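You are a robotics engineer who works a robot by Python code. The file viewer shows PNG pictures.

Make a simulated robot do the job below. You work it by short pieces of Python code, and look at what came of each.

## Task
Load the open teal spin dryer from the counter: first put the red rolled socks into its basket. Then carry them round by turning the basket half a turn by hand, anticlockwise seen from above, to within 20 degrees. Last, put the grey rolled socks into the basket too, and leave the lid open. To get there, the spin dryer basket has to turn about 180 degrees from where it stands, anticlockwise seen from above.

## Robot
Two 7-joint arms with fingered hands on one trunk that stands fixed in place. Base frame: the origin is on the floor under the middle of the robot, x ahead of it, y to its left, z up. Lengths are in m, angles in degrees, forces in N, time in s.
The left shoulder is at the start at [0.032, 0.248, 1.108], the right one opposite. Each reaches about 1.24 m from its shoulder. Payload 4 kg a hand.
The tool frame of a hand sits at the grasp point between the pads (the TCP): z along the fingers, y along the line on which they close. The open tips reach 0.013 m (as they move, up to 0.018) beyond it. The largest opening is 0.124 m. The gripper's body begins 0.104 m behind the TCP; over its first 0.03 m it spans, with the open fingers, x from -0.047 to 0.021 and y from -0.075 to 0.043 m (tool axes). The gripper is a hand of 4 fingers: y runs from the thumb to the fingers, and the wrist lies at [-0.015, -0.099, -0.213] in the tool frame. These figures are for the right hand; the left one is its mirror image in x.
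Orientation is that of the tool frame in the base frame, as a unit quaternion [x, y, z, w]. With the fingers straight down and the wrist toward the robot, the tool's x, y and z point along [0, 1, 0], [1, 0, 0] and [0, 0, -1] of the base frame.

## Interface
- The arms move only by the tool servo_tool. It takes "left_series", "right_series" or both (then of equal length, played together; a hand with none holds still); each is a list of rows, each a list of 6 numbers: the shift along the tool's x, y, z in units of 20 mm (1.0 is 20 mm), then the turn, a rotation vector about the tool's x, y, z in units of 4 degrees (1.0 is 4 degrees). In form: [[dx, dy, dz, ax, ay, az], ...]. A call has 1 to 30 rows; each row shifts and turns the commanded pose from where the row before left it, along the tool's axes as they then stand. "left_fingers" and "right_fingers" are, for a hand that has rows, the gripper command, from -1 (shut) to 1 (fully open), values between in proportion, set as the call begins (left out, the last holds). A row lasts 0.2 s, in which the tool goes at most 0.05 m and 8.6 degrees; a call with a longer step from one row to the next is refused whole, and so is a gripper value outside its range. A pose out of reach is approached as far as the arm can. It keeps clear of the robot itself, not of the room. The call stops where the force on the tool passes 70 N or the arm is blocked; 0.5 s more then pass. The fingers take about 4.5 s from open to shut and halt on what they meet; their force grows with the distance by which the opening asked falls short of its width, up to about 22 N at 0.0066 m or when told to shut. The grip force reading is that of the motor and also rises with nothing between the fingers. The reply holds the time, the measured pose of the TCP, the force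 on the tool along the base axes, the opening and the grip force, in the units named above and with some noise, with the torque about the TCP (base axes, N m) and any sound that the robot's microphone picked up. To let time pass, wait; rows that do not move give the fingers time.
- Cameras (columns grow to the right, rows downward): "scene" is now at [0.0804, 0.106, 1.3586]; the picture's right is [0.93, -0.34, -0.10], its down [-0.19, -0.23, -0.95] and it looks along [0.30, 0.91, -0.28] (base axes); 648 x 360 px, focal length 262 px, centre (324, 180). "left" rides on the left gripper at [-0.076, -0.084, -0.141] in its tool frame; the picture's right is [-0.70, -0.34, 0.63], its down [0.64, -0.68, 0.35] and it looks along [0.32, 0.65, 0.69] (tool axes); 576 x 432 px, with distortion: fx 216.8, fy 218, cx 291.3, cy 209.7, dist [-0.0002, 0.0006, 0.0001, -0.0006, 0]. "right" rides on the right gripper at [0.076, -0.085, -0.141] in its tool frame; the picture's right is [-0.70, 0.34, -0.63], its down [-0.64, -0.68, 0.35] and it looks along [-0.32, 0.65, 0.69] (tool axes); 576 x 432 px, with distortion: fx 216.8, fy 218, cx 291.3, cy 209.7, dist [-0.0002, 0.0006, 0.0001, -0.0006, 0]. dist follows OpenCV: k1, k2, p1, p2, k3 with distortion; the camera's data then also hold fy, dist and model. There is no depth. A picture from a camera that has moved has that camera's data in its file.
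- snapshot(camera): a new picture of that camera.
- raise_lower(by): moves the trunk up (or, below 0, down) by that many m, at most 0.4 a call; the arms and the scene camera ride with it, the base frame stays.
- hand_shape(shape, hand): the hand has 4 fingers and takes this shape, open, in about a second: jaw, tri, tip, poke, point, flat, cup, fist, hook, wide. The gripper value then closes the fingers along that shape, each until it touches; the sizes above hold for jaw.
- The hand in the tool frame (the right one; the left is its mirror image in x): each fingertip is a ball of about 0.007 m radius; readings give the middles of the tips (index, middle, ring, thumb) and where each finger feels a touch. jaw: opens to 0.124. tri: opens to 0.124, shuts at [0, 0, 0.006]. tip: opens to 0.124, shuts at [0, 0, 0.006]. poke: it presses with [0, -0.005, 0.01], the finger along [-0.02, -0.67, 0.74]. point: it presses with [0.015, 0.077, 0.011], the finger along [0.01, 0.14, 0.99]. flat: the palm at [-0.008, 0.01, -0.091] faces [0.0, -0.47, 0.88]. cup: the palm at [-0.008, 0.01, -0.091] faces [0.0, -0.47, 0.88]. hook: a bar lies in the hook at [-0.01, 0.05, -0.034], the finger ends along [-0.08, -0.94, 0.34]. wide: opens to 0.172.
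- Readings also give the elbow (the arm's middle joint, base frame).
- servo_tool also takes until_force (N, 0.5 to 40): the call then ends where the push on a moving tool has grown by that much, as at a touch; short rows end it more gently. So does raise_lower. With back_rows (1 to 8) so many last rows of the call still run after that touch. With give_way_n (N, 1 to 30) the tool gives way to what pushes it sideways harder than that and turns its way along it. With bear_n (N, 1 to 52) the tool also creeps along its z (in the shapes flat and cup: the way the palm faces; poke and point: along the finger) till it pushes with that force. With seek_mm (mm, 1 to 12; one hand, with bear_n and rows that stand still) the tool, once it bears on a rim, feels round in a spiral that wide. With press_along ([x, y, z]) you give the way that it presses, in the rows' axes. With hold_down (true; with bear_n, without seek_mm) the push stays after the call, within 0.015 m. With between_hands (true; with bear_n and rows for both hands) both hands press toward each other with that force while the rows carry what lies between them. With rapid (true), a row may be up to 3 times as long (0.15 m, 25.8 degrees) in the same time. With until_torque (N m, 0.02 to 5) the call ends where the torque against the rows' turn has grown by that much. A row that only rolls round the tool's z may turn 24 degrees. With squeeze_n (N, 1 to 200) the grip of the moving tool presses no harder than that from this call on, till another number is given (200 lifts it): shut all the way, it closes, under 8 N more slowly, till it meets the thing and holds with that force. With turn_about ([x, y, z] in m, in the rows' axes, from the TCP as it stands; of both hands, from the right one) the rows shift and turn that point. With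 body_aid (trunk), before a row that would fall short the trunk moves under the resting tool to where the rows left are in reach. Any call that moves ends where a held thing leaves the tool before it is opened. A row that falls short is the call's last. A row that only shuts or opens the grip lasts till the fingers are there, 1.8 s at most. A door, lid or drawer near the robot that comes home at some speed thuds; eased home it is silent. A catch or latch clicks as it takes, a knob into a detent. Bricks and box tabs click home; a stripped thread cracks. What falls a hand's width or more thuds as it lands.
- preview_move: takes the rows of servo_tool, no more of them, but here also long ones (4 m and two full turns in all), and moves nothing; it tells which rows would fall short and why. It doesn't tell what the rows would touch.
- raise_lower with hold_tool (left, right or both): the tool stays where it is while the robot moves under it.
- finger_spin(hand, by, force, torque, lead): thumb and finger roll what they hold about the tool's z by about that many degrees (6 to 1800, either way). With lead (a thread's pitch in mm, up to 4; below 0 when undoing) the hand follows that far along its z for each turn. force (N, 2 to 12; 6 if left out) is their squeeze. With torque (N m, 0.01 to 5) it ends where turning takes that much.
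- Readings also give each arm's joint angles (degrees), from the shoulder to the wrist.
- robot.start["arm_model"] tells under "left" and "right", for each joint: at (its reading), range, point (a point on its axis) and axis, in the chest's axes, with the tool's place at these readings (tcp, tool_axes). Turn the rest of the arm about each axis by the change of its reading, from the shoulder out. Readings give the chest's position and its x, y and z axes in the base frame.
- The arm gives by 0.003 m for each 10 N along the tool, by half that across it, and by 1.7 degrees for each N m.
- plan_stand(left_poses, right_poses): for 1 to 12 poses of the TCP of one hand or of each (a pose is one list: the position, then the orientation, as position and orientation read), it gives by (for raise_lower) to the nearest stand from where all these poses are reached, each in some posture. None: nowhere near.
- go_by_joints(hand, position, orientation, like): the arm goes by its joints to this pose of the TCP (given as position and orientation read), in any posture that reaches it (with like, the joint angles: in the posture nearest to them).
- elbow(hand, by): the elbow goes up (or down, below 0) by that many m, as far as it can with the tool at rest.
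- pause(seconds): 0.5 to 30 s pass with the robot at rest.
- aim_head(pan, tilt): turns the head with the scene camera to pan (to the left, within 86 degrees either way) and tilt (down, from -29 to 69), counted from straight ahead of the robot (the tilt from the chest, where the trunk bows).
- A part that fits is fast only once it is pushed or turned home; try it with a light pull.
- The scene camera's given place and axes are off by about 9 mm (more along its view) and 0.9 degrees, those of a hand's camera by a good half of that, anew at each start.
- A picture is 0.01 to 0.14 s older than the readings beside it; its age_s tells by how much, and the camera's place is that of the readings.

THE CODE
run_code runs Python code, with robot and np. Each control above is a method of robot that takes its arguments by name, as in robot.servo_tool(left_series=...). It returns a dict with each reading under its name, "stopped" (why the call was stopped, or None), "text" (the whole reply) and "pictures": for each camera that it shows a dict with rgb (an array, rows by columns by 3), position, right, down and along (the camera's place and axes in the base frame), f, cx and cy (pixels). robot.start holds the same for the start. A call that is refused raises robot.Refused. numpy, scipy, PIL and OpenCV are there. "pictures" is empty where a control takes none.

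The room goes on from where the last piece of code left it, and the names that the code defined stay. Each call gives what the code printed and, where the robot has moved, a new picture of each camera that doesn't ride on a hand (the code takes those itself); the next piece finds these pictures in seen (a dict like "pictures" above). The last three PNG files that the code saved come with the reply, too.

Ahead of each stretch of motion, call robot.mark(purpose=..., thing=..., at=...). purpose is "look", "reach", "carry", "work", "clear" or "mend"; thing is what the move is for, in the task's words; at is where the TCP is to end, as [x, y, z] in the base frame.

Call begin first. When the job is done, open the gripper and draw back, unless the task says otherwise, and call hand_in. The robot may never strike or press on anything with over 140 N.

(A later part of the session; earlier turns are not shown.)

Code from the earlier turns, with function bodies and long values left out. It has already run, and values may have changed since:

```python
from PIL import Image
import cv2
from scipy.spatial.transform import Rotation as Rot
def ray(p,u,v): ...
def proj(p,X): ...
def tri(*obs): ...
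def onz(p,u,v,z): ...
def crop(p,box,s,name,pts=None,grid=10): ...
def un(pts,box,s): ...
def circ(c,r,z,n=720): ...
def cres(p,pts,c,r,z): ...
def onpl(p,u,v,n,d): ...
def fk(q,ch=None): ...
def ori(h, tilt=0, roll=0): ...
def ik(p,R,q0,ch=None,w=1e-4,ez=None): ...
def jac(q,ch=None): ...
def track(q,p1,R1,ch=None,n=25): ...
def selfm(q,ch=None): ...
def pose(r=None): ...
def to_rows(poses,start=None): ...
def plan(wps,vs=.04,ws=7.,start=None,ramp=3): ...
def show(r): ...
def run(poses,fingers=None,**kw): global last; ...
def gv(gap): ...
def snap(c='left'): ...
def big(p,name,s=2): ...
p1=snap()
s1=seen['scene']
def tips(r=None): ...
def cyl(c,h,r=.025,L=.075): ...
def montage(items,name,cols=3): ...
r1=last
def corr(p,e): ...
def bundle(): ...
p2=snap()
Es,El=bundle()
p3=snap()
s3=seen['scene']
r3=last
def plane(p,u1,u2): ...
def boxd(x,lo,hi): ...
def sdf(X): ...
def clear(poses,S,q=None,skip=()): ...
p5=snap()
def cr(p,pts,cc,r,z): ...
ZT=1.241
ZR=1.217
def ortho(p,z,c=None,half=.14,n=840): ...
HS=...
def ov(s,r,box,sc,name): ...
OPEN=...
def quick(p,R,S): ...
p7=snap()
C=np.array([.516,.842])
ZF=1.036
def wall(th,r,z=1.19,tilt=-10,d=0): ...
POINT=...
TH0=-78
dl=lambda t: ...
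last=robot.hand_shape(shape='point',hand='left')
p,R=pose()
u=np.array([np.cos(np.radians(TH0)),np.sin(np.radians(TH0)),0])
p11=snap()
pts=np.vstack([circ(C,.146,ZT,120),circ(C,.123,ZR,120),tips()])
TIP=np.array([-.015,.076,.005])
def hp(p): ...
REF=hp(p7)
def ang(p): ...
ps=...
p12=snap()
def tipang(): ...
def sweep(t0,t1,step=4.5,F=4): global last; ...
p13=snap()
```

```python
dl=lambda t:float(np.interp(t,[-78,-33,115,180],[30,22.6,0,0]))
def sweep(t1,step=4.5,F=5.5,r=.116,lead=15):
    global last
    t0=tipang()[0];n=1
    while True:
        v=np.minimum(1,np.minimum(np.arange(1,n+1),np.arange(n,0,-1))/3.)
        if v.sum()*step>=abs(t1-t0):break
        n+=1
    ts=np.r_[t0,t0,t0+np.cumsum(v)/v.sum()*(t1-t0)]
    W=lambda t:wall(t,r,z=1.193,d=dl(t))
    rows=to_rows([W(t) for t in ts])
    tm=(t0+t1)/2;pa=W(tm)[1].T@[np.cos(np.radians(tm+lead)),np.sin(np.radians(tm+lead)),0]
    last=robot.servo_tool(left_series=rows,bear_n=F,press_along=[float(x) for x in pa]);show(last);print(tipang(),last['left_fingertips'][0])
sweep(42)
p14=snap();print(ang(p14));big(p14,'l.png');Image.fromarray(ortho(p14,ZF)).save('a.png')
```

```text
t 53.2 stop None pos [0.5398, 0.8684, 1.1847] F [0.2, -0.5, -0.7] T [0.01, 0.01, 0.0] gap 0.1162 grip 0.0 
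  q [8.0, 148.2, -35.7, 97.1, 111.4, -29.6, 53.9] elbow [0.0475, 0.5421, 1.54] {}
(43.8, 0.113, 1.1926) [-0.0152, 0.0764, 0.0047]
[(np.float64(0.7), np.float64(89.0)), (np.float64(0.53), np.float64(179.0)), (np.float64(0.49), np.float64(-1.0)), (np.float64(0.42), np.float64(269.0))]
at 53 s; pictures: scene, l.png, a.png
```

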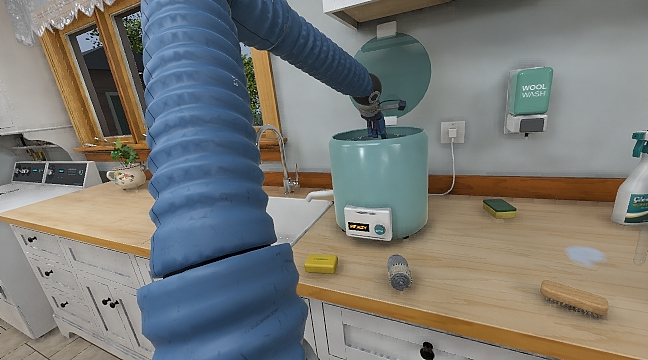

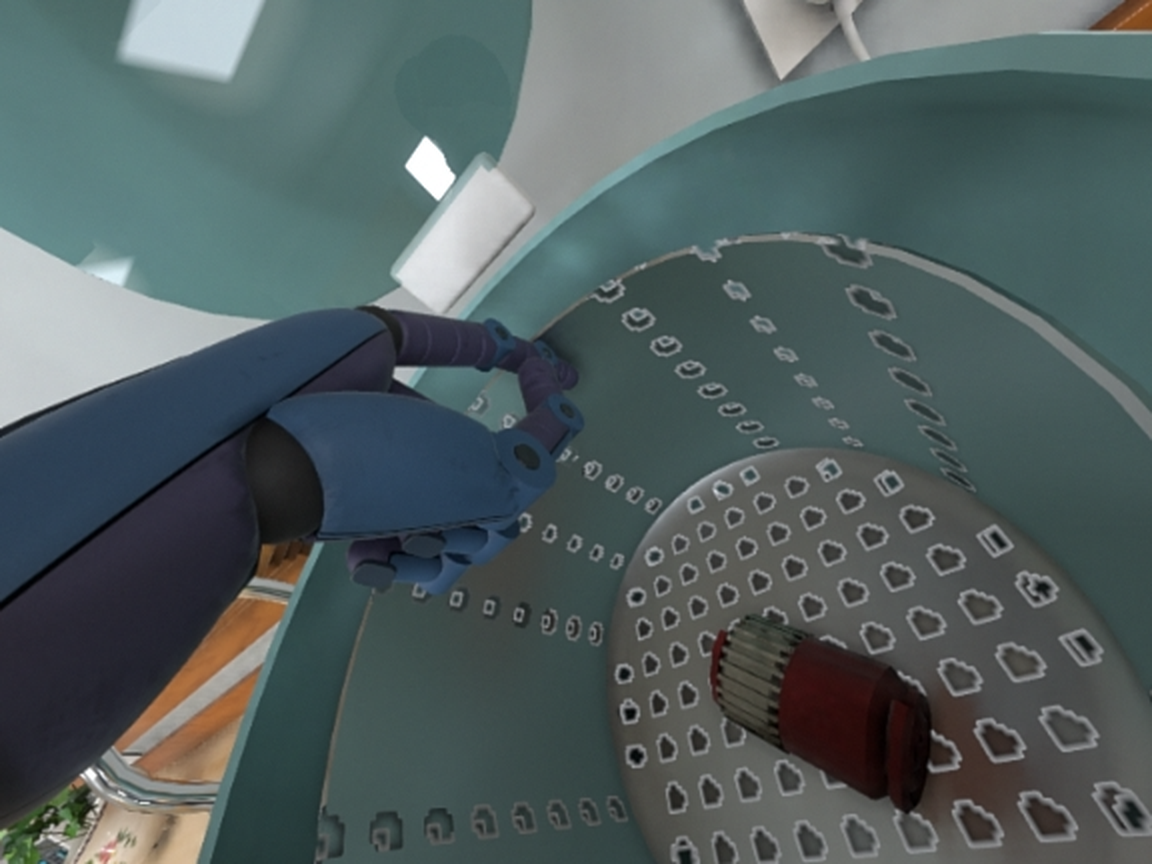

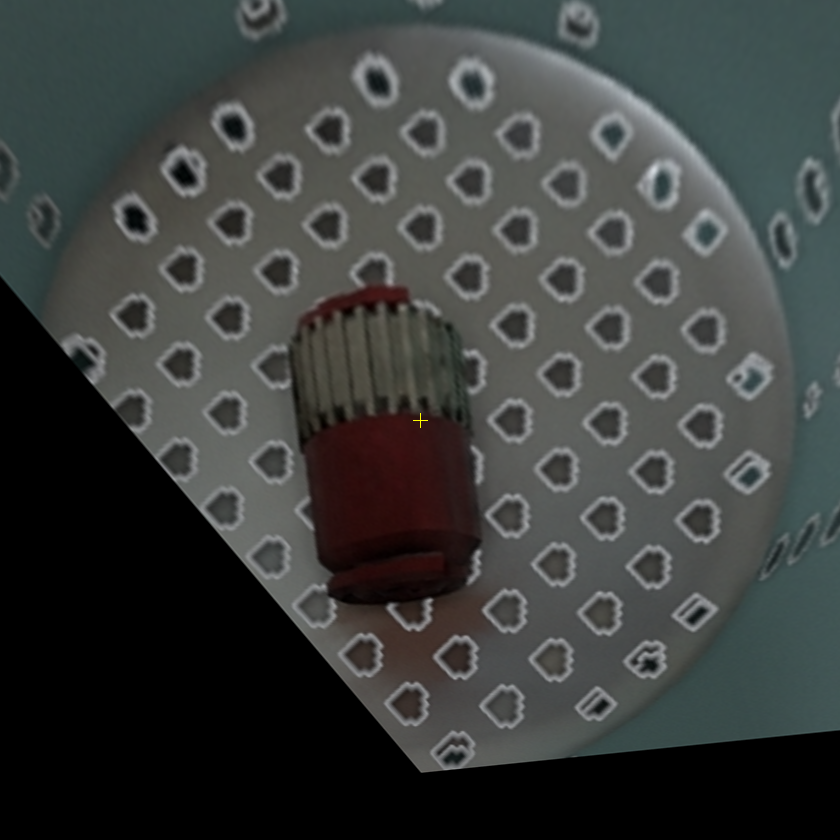

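```python
dl=lambda t:float(np.interp(t,[44,135,170],[10.8,-15,-20]))
def arc(t1,r=.1185,step=4.):
    t0=tipang()[0];n=1
    while True:
        v=np.minimum(1,np.minimum(np.arange(1,n+1),np.arange(n,0,-1))/3.)
        if v.sum()*step>=abs(t1-t0):break
        n+=1
    ts=np.r_[t0,t0+np.cumsum(v)/v.sum()*(t1-t0)]
    return [wall(t,r,z=1.193,d=dl(t)) for t in ts]
b=arc(165,step=8);clear(b,POINT)
print(robot.preview_move(left_series=to_rows(b))['text'])
```

```text
{'shell': (0.016, 'dip'), 'basket': (0.0, 'dip'), 'floor': (0.16, 'th'), 'lid': (0.028, 'pip'), 'cab': (0.196, 'fore'), 'panel': (0.152, 'th'), 'counter': (0.271, 'th')} 
 qmin [-19. 149. -46.  90. 111. -76.  56.] qmax [  6. 169. -36.  97. 143. -29. 111.] end elbow [0.2684 0.3769 1.5527]
every row is in reach
left fingertips at the last pose, as now bent (base frame): [[0.402, 0.872, 1.193], [0.471, 0.796, 1.252], [0.464, 0.782, 1.257], [0.433, 0.857, 1.224]]
at 53 s; pictures: scene
```

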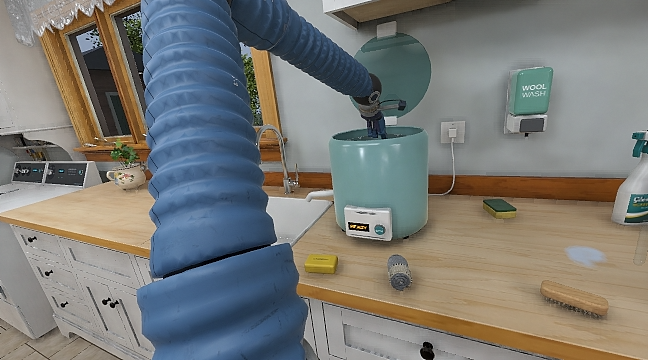

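```python
b=arc(139);print(len(b))
robot.mark(purpose='work',thing='spin dryer basket',at=list(b[-1][0]))
r=run(b);print(tipang(),last['left_fingertips'][0])
p15=snap();print(ang(p15));big(p15,'l.png');Image.fromarray(ortho(p15,ZF)).save('a.png')
```

```text
27
t 59.0 stop None pos [0.4599, 0.8455, 1.1843] F [13.2, -10.1, -0.5] T [0.01, 0.05, -0.58] gap 0.0 grip 0.0 
  q [8.7, 136.1, -18.5, 95.6, 93.2, -95.8, 116.6] elbow [0.0499, 0.6179, 1.4745] {'left_touch': [[-0.0107, 0.0821, 0.0104], None, None, None]}
(138.1, 0.1119, 1.1931) [-0.0153, 0.0751, 0.0048]
[(np.float64(0.66), np.float64(181.0)), (np.float64(0.56), np.float64(271.0)), (np.float64(0.49), np.float64(91.0)), (np.float64(0.42), np.float64(1.0))]
at 59 s; pictures: scene, l.png, a.png
```

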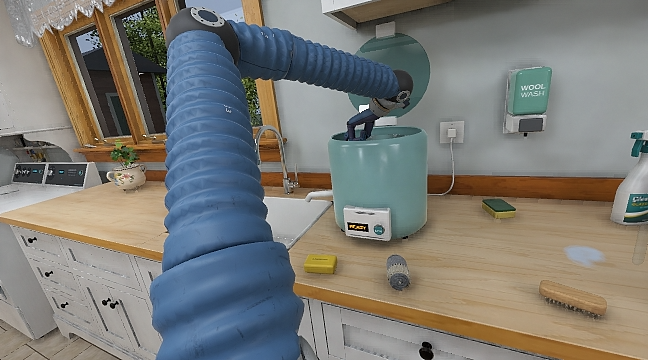

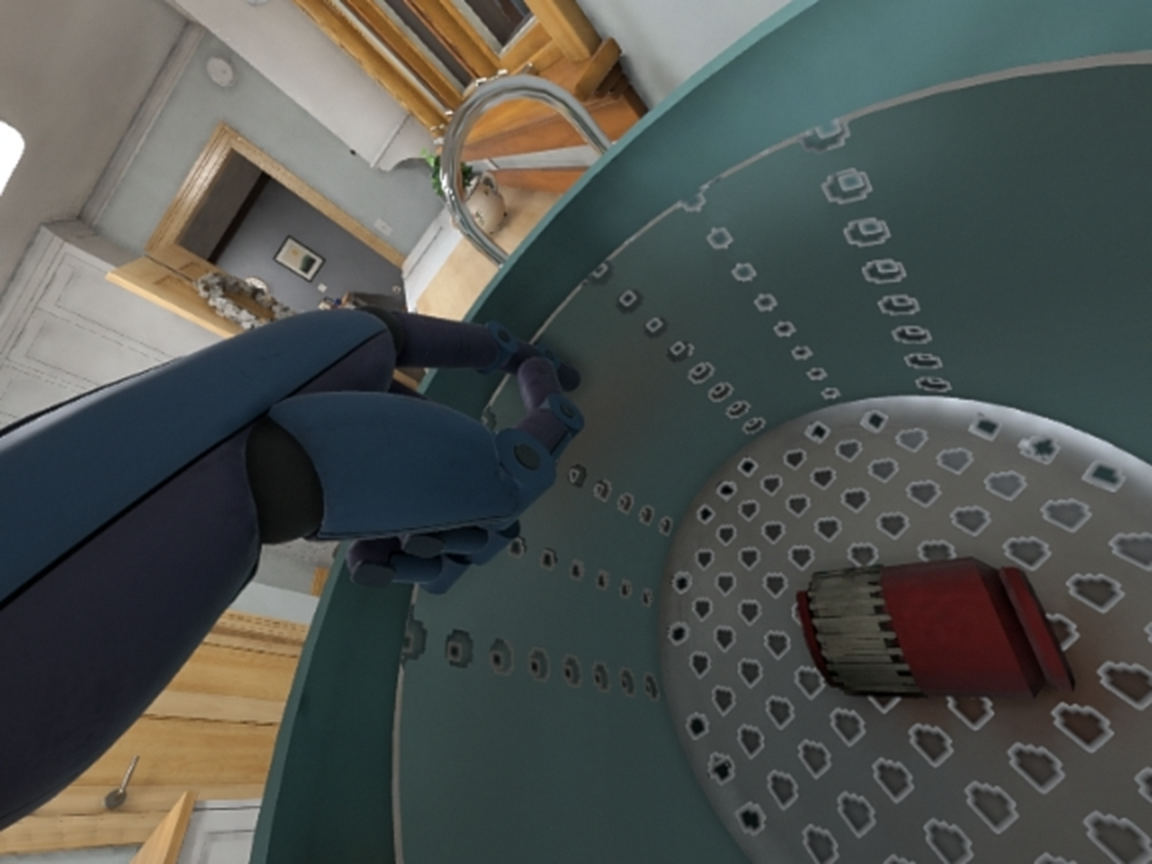

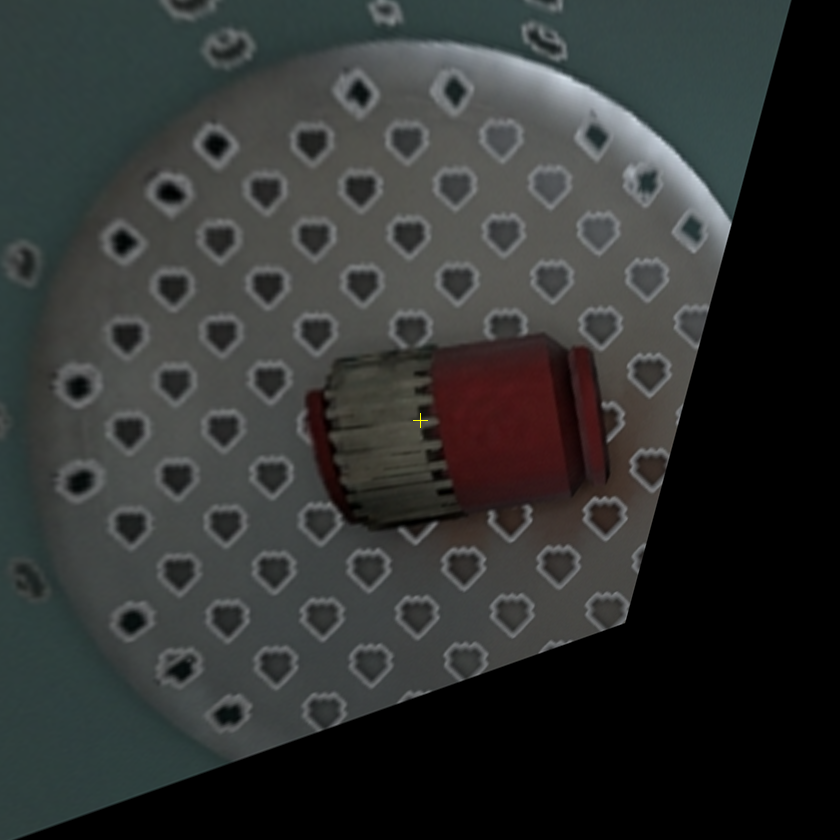

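```python
p,R=pose();u=np.array([np.cos(np.radians(138)),np.sin(np.radians(138)),0])
G=np.array([.3811,.5458]);Rg=ori(-30,0)
rel=[(p-u*x,R) for x in (.004,.010,.018)]
a=rel+plan([(p-u*.04+[0,0,.06],ori(112,-6)),([.47,.77,1.285],ori(75,0)),([.42,.62,1.285],ori(20,0)),([.385,.55,1.2],ori(-20,0)),([*G,1.10],Rg)],start=rel[-1],vs=.035,ws=7.5,ramp=3)
PT2=dict(POINT,tip=(TIP,.008))
q=clear(a[3:],PT2);print(len(a),q.round(0))
b=plan([([*G,.943],Rg)],start=a[-1]);q=clear(b,OPEN,q);print(q.round(0))
print(robot.preview_move(left_series=to_rows(a[::2]+b))['text'])
```

```text
{'shell': (0.031, 'tip'), 'basket': (0.024, 'tip'), 'floor': (0.159, 'tip'), 'lid': (0.107, 'cam'), 'cab': (0.149, 'wrist'), 'panel': (0.116, 'fist'), 'counter': (0.162, 'tip')} 
 qmin [  7. 113. -48.  93.  94. -96. -11.] qmax [ 76. 137. -11. 130. 120. -66. 116.] end elbow [-0.153   0.7261  1.2001]
28 [ 76. 116. -48. 130. 120. -66. -11.]
{'shell': (0.111, 'cuff'), 'basket': (0.131, 'cuff'), 'floor': (0.139, 'cuff'), 'lid': (0.399, 'palm'), 'cab': (0.405, 'wrist'), 'panel': (0.081, 'cuff'), 'counter': (0.006, 'tm')} 
 qmin [ 73. 117. -67. 130. 109. -64. -16.] qmax [ 76. 119. -50. 135. 119. -48. -12.] end elbow [-0.1674  0.719   1.2066]
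[ 73. 119. -67. 135. 109. -48. -16.]
every row is in reach
left fingertips at the last pose, as now bent (base frame): [[0.443, 0.496, 0.939], [0.378, 0.56, 1.014], [0.384, 0.573, 1.02], [0.416, 0.505, 0.975]]
at 59 s; pictures: scene
```

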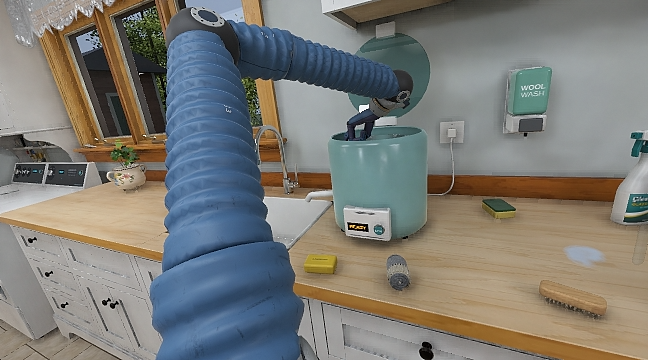

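```python
robot.mark(purpose='clear',thing='spin dryer basket',at=list(p-u*.04+[0,0,.06]))
r=run(rel+plan([(p-u*.04+[0,0,.06],ori(110,-6))],start=rel[-1],vs=.025,ramp=2))
p16=snap();A=ang(p16);print(A);Image.fromarray(np.hstack([ortho(p16,ZF),ortho(p16,ZF+.026)])).save('a.png')
if abs(A[0][1]-180)<8:
    robot.mark(purpose='reach',thing='grey rolled socks',at=[*G,.943])
    r=run(plan([([.47,.77,1.285],ori(75,0)),([.42,.62,1.285],ori(20,0)),([.385,.55,1.2],ori(-20,0)),([*G,1.10],Rg)],vs=.035,ws=7.5,ramp=3))
    last=robot.hand_shape(shape='jaw',hand='left');show(last);print(last['left_fingertips'])
    p17=snap();r17=last
    crop(p17,(230,150,480,400),4,'b.png',proj(corr(p17,El),np.vstack([tips(),cyl([*G,.948],60,.025,.076)])))
```

```text
t 60.9 stop None pos [0.4856, 0.8222, 1.2439] F [-0.3, -0.3, 0.4] T [0.02, 0.01, -0.04] gap 0.116 grip 0.0 
  q [10.6, 136.7, -13.3, 93.0, 94.9, -94.1, 104.6] elbow [0.0384, 0.6114, 1.4809] {}
[(np.float64(0.69), np.float64(180.0)), (np.float64(0.61), np.float64(270.0)), (np.float64(0.56), np.float64(90.0)), (np.float64(0.5), np.float64(0.0))]
t 65.9 stop None pos [0.3837, 0.5442, 1.1002] F [-0.1, 0.5, 0.6] T [0.03, 0.02, -0.01] gap 0.116 grip 0.2 
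  q [76.2, 115.7, -47.7, 129.8, 118.9, -65.9, -11.1] elbow [-0.148, 0.7283, 1.2021] {}
t 66.8 stop None pos [0.3836, 0.5441, 1.1007] F [-0.8, -1.1, 0.0] T [-0.02, 0.01, 0.0] gap 0.1127 grip 0.1 
  q [76.2, 115.7, -47.6, 129.8, 118.9, -66.0, -11.1] elbow [-0.1478, 0.728, 1.2015] {}
[[-0.0078, 0.0688, 0.0057], [0.0092, 0.0588, 0.0053], [0.0257, 0.0638, 0.0015], [-0.0011, -0.0631, 0.0043]]
at 67 s; pictures: scene, a.png, b.png
```

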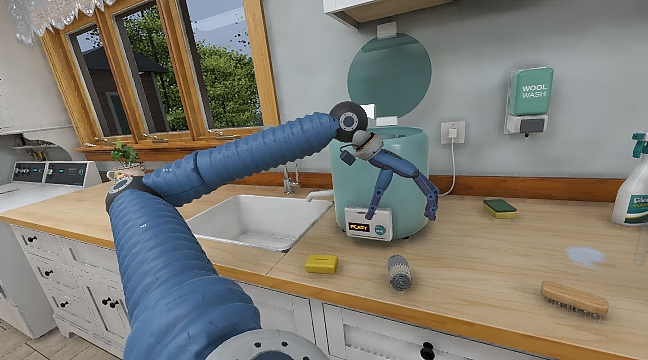

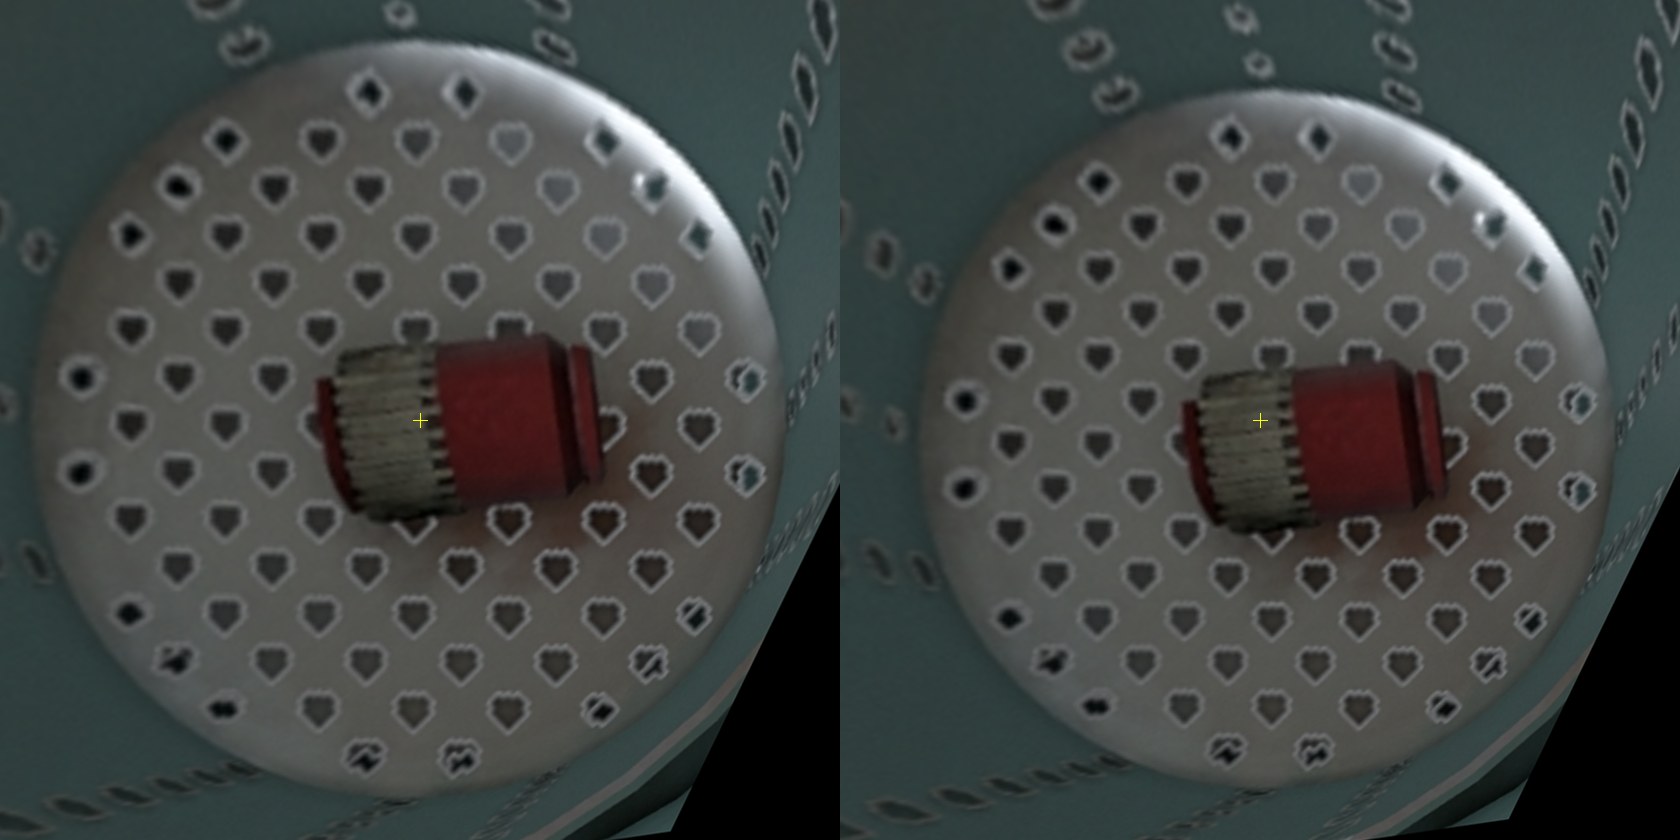

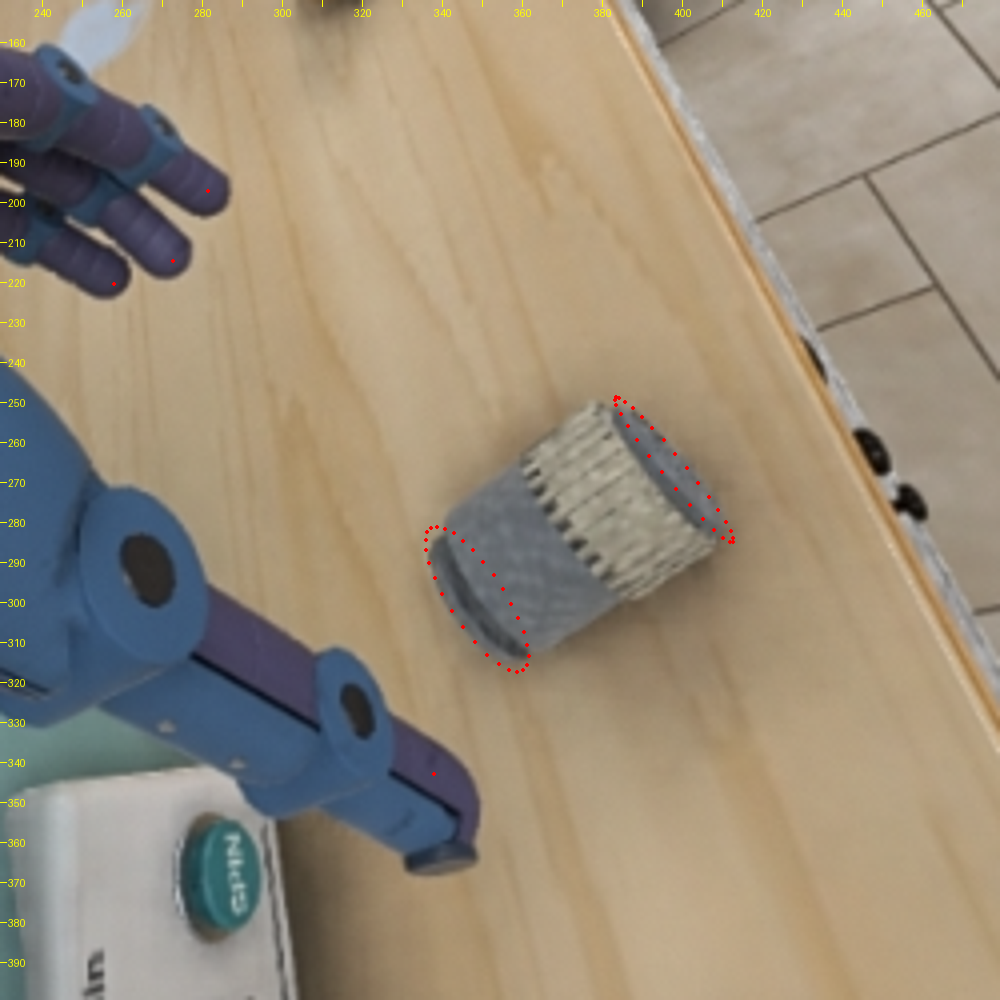

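```python
def hpc(p,z,c,half):
    g=ortho(p,z,np.array(c),half,160).astype(np.float32)[...,2];return cv2.GaussianBlur(g,(0,0),1.5)-cv2.GaussianBlur(g,(0,0),8)
for nm,pa,pb,c,hf in [('1-17',p1,p17,(.452,.455),.04),('3-17',p3,p17,(.452,.455),.035),('2-17',p2,p17,(.452,.455),.04),('1-3',p1,p3,(.51,.40),.045),('3-17b',p3,p17,(.51,.40),.045)]:
    zs=np.arange(.905,.945,.001);sc=[np.corrcoef(hpc(pa,z,c,hf).ravel(),hpc(pb,z,c,hf).ravel())[0,1] for z in zs];print(nm,zs[np.argmax(sc)],max(sc))
print('grey',tri((corr(p17,El),374,282.5),(corr(p1,El),497,276),(corr(p0_scene,Es),399,271.5)))
for nm,pl_,sc_,rr,items in [('shut',p3,s3,r3,[((263,254),(443.7,238)),((306,277),(439.3,249.3)),((268,199),(462,253)),((297,227),(453.5,259.5))]),('.092',p1,s1,r1,[((265,299),(434.5,175.7)),((317,331),(427,188.7)),((249.5,171),(483.7,197)),((275,188),(480,210))])]:
    p,R=pose(rr)
    for a_,b_ in items:
        X,e=tri((corr(pl_,El),*a_),(corr(sc_,Es),*b_));print(nm,R.T@(X-p),e)
q=np.array(last['left_joint angles']);sm=dict(selfm(q))
for k,x in sm.items():print(k,x.round(0),fk(x)[2][3].round(2))
```

```text
1-17 0.927 0.9049670442085341
3-17 0.923 0.9585158819567361
2-17 0.928 0.9012106086100378
1-3 0.915 0.8970801341848362
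3-17b 0.923 0.92726094682125
grey (array([0.3808, 0.545 , 0.948 ]), [0.0019, 0.0012, 0.0015])
shut [-0.0139 -0.0216 -0.0553] [0.0006, 0.0006]
shut [-0.0108 -0.0276 -0.0165] [0.0005, 0.0005]
shut [-0.0201  0.0254 -0.0399] [0.0006, 0.0006]
shut [-0.0184  0.0109 -0.012 ] [0.001, 0.001]
.092 [-0.0128 -0.0443 -0.0613] [0.0008, 0.0008]
.092 [-0.0084 -0.0577 -0.0227] [0.0013, 0.0013]
.092 [-0.0173  0.0618 -0.0457] [0.0006, 0.0006]
.092 [-0.0165  0.0611 -0.0151] [0.0008, 0.0008]
-29 [ 166.  109. -115.  130.  104.  -98.    1.] [-0.    0.75  0.97]
-23 [ 148.  107. -101.  130.  106.  -92.   -0.] [-0.04  0.75  1.01]
-17 [130. 107. -87. 130. 108. -86.  -2.] [-0.07  0.76  1.04]
-11 [112. 108. -72. 130. 111. -81.  -4.] [-0.09  0.75  1.08]
-5 [ 94. 111. -59. 130. 114. -74.  -7.] [-0.12  0.75  1.13]
5 [ 61. 124. -40. 130. 127. -56. -18.] [-0.17  0.69  1.28]
11 [ 49. 133. -38. 130. 139. -47. -29.] [-0.18  0.64  1.37]
17 [ 40. 141. -37. 130. 153. -40. -43.] [-0.16  0.59  1.45]
23 [ 33. 148. -39. 130. 168. -37. -58.] [-0.14  0.54  1.5 ]
29 [ 27. 155. -41. 130. 184. -36. -73.] [-0.11  0.49  1.55]
at 67 s; pictures: none, as the robot has not moved
```

```python
ZC=.924
q=np.array(last['left_joint angles']);off=pose()[0]-fk(q)[0]
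Gt=np.r_[.381,.5453,0]-Rg@[.004,.005,0]
tgt=np.r_[Gt[:2],1.025]
q2=track(sm[11].copy(),tgt-off,Rg)
path=[fk(q+s*(q2-q)) for s in np.linspace(0,1,7)]
print(np.array([x[0]+off for x in path]),q2,path[-1][2][3])
dmin=min(min(sdf(x[0]+off+x[1]@np.array(c)).values())-rr for x in path for c,rr in OPEN.values());print(dmin)
if dmin>.04:
    last=robot.go_by_joints(hand='left',position=list(tgt),orientation=list(Rot.from_matrix(Rg).as_quat()),like=list(q2));show(last)
    if not last['stopped']:
        r=run(plan([([*Gt[:2],.9425],Rg)],vs=.016,ramp=3),fingers=gv(.09))
p18=snap();s18=snap('scene')
montage([(p18,(220,180,400,360),4,None),(s18,(360,225,450,315),8,None)],'a.png',2)
```

```text
[[0.3836 0.5441 1.1007]
 [0.3814 0.5426 1.0856]
 [0.3793 0.5415 1.0718]
 [0.3776 0.5411 1.059 ]
 [0.3762 0.5413 1.047 ]
 [0.3752 0.5424 1.0358]
 [0.3747 0.5443 1.025 ]] [ 48.3522 131.8822 -46.0016 133.7777 133.9167 -39.3188 -30.8767] [-0.1701  0.6523  1.3662]
0.08899918876370139
t 69.3 stop None pos [0.3751, 0.5453, 1.0255] F [0.8, 0.4, -0.4] T [-0.01, 0.01, 0.0] gap 0.1165 grip 0.1 
  q [50.8, 130.4, -46.6, 133.8, 131.5, -40.9, -28.7] elbow [-0.172, 0.6601, 1.351] {}
t 71.4 stop None pos [0.3759, 0.5453, 0.9431] F [0.2, -0.4, 0.0] T [-0.02, -0.01, -0.01] gap 0.0906 grip 0.0 
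  q [46.5, 128.1, -53.9, 136.2, 123.9, -31.0, -28.2] elbow [-0.1452, 0.6744, 1.3478] {}
at 71 s; pictures: scene, t.png, a.png
```

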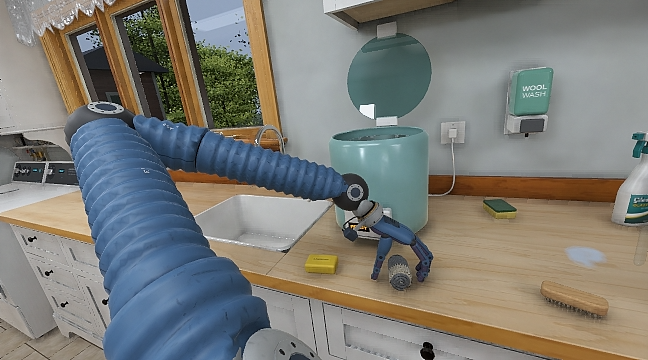

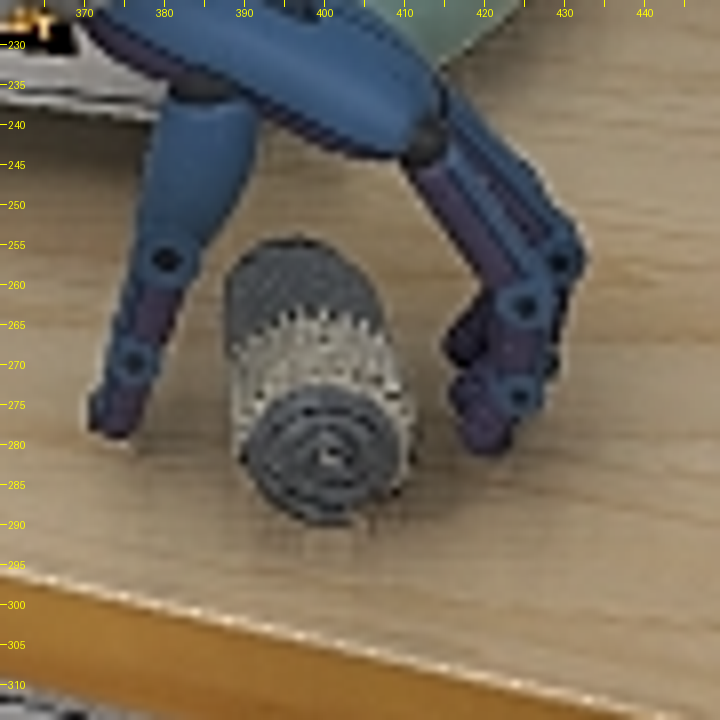

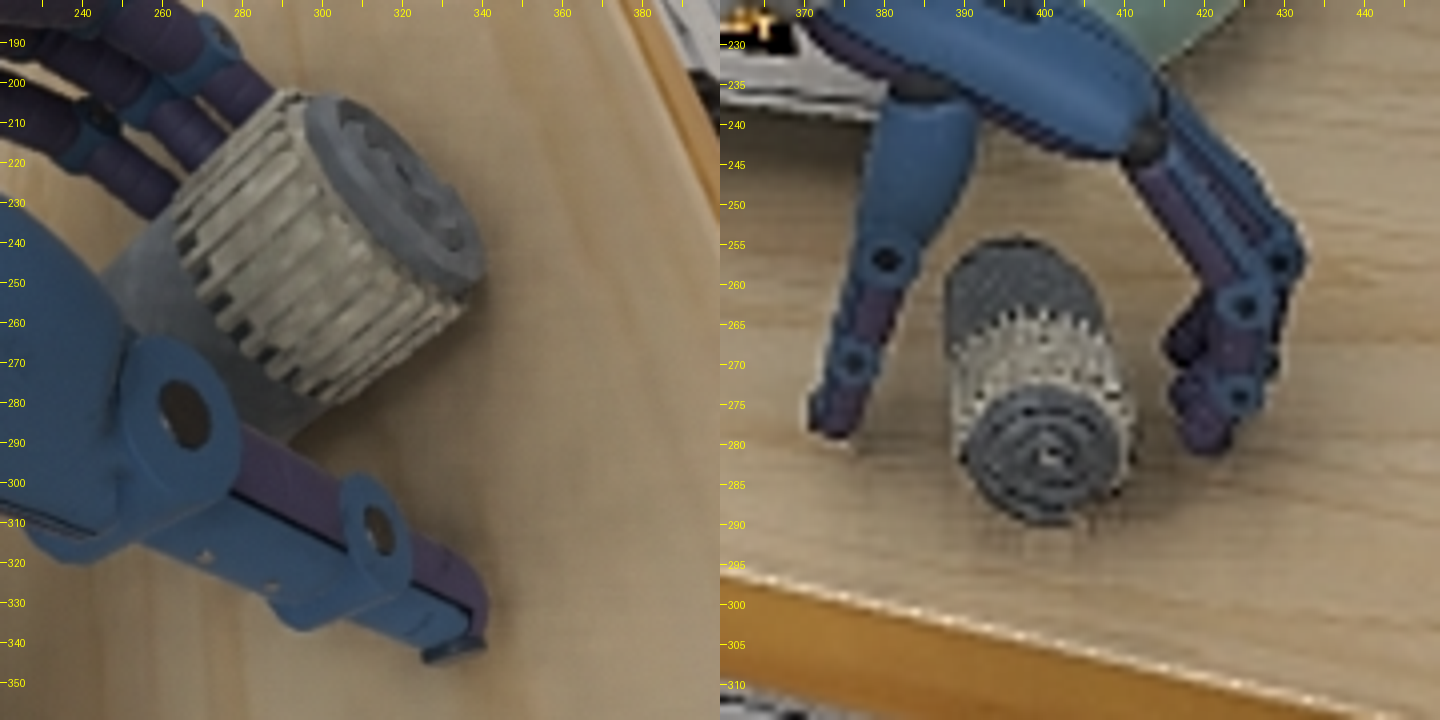

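```python
from scipy.optimize import differential_evolution
RED=np.r_[C+[.0187,-.009],1.062];ra=np.array([np.cos(np.radians(7)),np.sin(np.radians(7)),0])
def dred(X):
    d=X-RED;s=d@ra;return boxd([abs(s),np.linalg.norm(d-s*ra)],[-1,-1],[.038,.022])-.004
REL=dict(HS,thumb=([0,-.043,.005],.009),tip_=([0,-.04,-.018],.009),ti=([-.008,.043,.005],.007),tm=([.009,.043,.005],.007),tr=([.026,.044,0],.007),kn=([.036,.06,-.022],.009),kn2=([-.012,.054,-.016],.008),kn3=([.01,.062,-.012],.008),s1=([-.014,.003,-.005],.027),s2=([.022,.003,-.005],.027))
def score(x,h,verbose=False):
    R=ori(h,x[2],x[3]);low=min((R@np.array(c))[2]-r for k,(c,r) in REL.items() if k not in('s1','s2'))
    sl=(R@np.array([.004,.003,-.005]))[2]-.025
    z=max(ZF-low+.002,ZF-sl);p=np.r_[C+x[:2],z];out={}
    for k,(c,r) in REL.items():
        X=p+R@np.array(c);d=sdf(X);out[k]=min(d['shell'],d['basket'])-r;out[k+'_red']=dred(X)-r+.006
    drop=z+sl-ZF
    if verbose:print(h,x.round(3),'z',round(z,4),'drop',round(drop,4),[(k,round(float(v),3)) for k,v in sorted(out.items(),key=lambda t:t[1])[:6]])
    return -min(out.values())+.5*drop+1e-4*abs(x[3])
for h in (-30,-10,10,30,50):
    o=differential_evolution(score,[(-.08,.08),(-.08,.08),(0,25),(-8,8)],args=(h,),seed=0,maxiter=25,popsize=10,polish=False);score(o.x,h,True)
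```

```text
-30 [-0.062 -0.047 11.613  1.676] z 1.0588 drop 0.0022 [('s1', 0.005), ('cuff2', 0.005), ('cam', 0.005), ('s2_red', 0.005), ('cuff', 0.006), ('tr_red', 0.008)]
-10 [-0.014  0.062 13.096  4.995] z 1.0603 drop 0.0038 [('cuff', 0.012), ('s1_red', 0.012), ('kn', 0.012), ('s2', 0.013), ('cam', 0.014), ('cuff2', 0.015)]
10 [-0.032  0.056 10.783  5.438] z 1.0587 drop 0.0024 [('s1_red', 0.01), ('kn', 0.01), ('cuff', 0.01), ('cam', 0.01), ('cuff2', 0.01), ('s2', 0.011)]
30 [-0.043  0.047  6.882  6.931] z 1.056 drop 0.0001 [('kn', 0.005), ('cuff2', 0.006), ('s1_red', 0.006), ('cam', 0.006), ('wrist', 0.008), ('cuff', 0.009)]
50 [-0.07  -0.    19.058  4.695] z 1.0644 drop 0.0074 [('s2', 0.01), ('thumb', 0.011), ('s1_red', 0.011), ('cuff', 0.013), ('cam', 0.014), ('kn2_red', 0.02)]
at 71 s; pictures: none, as the robot has not moved
```

```python
Rq=ori(-10,13,5);Q=C+[-.014,.061]
last=robot.servo_tool(left_series=[[0]*6],left_fingers=gv(.041),squeeze_n=8);show(last);print(last['left_fingertips'])
p19=snap()
if last['left_grip_force']>2.5:
    robot.mark(purpose='carry',thing='grey rolled socks',at=[*Q,1.062])
    r=run(plan([([*Gt[:2],1.0],Rg)],vs=.02,ramp=2));print(last['left_fingertips'])
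p20=snap();s20=snap('scene')
montage([(p19,(220,180,380,340),4,None),(p20,(220,180,380,340),4,None),(s20,(360,205,440,285),8,None)],'a.png',3)
```

```text
t 72.9 stop None pos [0.375, 0.5424, 0.9433] F [-0.9, 1.1, 2.6] T [-0.06, -0.1, -0.01] gap 0.0654 grip 8.3 
  q [46.1, 128.1, -53.5, 136.1, 123.8, -31.2, -27.8] elbow [-0.142, 0.6751, 1.3514] {'left_touch': [[-0.0095, 0.035, 0.0049], [0.0098, 0.0327, 0.0043], [0.0265, 0.0322, -0.0002], [-0.0028, -0.0151, -0.0331]]}
[[-0.0078, 0.0408, 0.0047], [0.0084, 0.0387, 0.0048], [0.0255, 0.0378, 0.0], [-0.0001, -0.0389, 0.0072]]
t 74.2 stop None pos [0.3735, 0.545, 1.0002] F [0.5, 0.7, -0.9] T [-0.04, 0.03, -0.03] gap 0.0648 grip 7.7 
  q [50.1, 129.9, -49.2, 134.6, 129.5, -38.3, -29.2] elbow [-0.1703, 0.6657, 1.3462] {'left_touch': [[-0.0099, 0.0342, 0.0053], [0.01, 0.0324, 0.0052], [0.0251, 0.0325, 0.0009], [-0.0034, -0.0157, -0.032]]}
[[-0.0083, 0.0386, 0.0051], [0.0084, 0.0387, 0.0048], [0.0254, 0.0384, 0.0001], [-0.0008, -0.0379, 0.0069]]
at 74 s; pictures: scene, t.png, a.png
```

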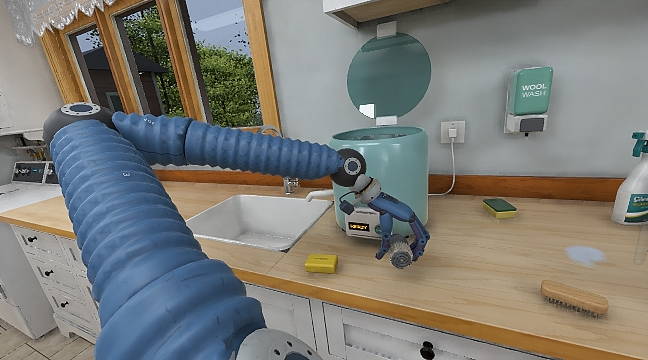

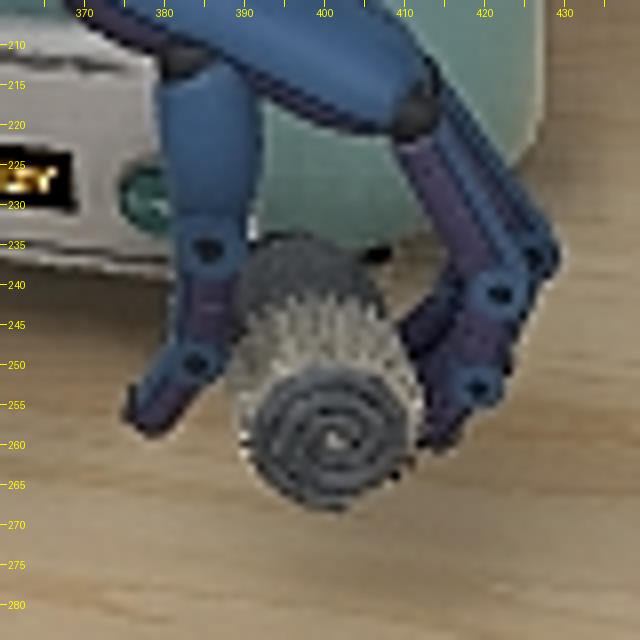

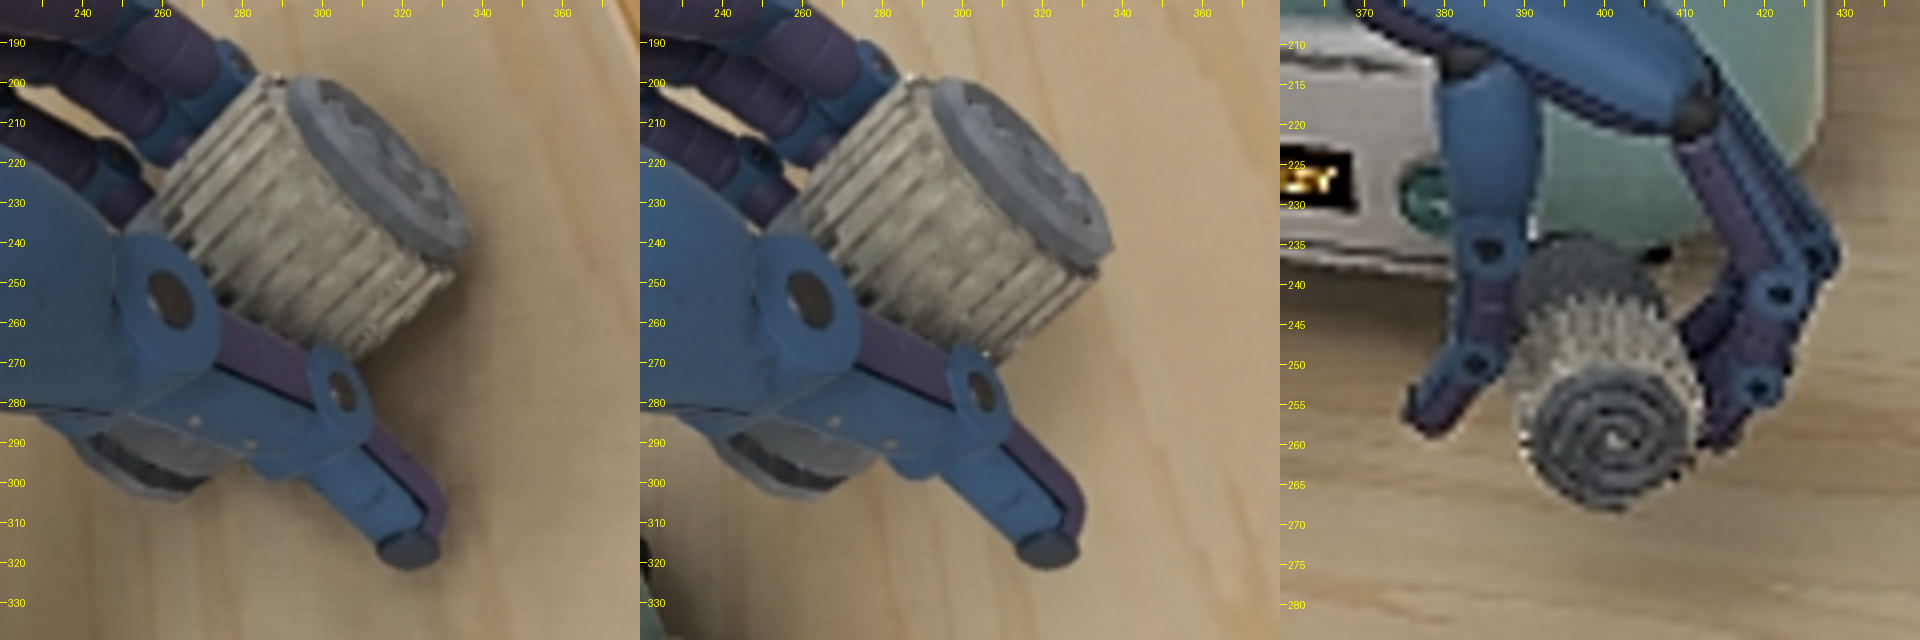

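```python
Rq=ori(-10,14,5);Q=C+[-.019,.061]
REL['s1']=([-.014,.009,-.006],.027);REL['s2']=([.022,.009,-.006],.027)
pl=plan([([.385,.565,1.20],ori(-27,4)),([.425,.68,1.305],ori(-20,9,2)),([*(Q+[-.006,-.03]),1.295],Rq),([*Q,1.235],Rq),([*Q,1.115],Rq)],vs=.032)
print(len(pl));clear(pl,REL)
dm=min(min(sdf(p_+R_@np.array(c)).values())-rr for p_,R_ in pl for c,rr in REL.values());print(dm)
if dm>.008:
    r=run(pl)
p21=snap();s21=snap('scene');print(ang(p21))
big(p21,'l.png');crop(s21,(290,40,450,160),6,'b.png');Image.fromarray(np.hstack([ortho(p21,ZF),ortho(p21,ZF+.026)])).save('a.png')
```

```text
26
{'shell': (0.031, 's2'), 'basket': (0.015, 's2'), 'floor': (0.054, 's1'), 'lid': (0.037, 'kn'), 'cab': (0.052, 'wrist'), 'panel': (0.084, 's2'), 'counter': (0.066, 's2')} 
 qmin [ 12. 122. -48.  69. 130. -77. -38.] qmax [ 50. 135. -14. 134. 143. -40. -24.] end elbow [0.0136 0.698  1.3685]
0.014635992147278908
t 79.9 stop None pos [0.4961, 0.9047, 1.1168] F [-0.1, 0.4, -0.9] T [0.02, 0.0, 0.0] gap 0.0633 grip 7.9 
  q [21.1, 117.8, -21.9, 79.9, 124.9, -67.7, -32.6] elbow [0.0064, 0.7147, 1.3397] {'left_touch': [[-0.008, 0.0346, 0.0048], [0.0093, 0.0327, 0.0048], [0.0249, 0.0329, 0.0], [-0.0028, -0.0153, -0.0316]]}
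[(np.float64(0.63), np.float64(180.0)), (np.float64(0.57), np.float64(270.0)), (np.float64(0.5), np.float64(90.0)), (np.float64(0.42), np.float64(0.0))]
at 80 s; pictures: scene, l.png, b.png, a.png
```

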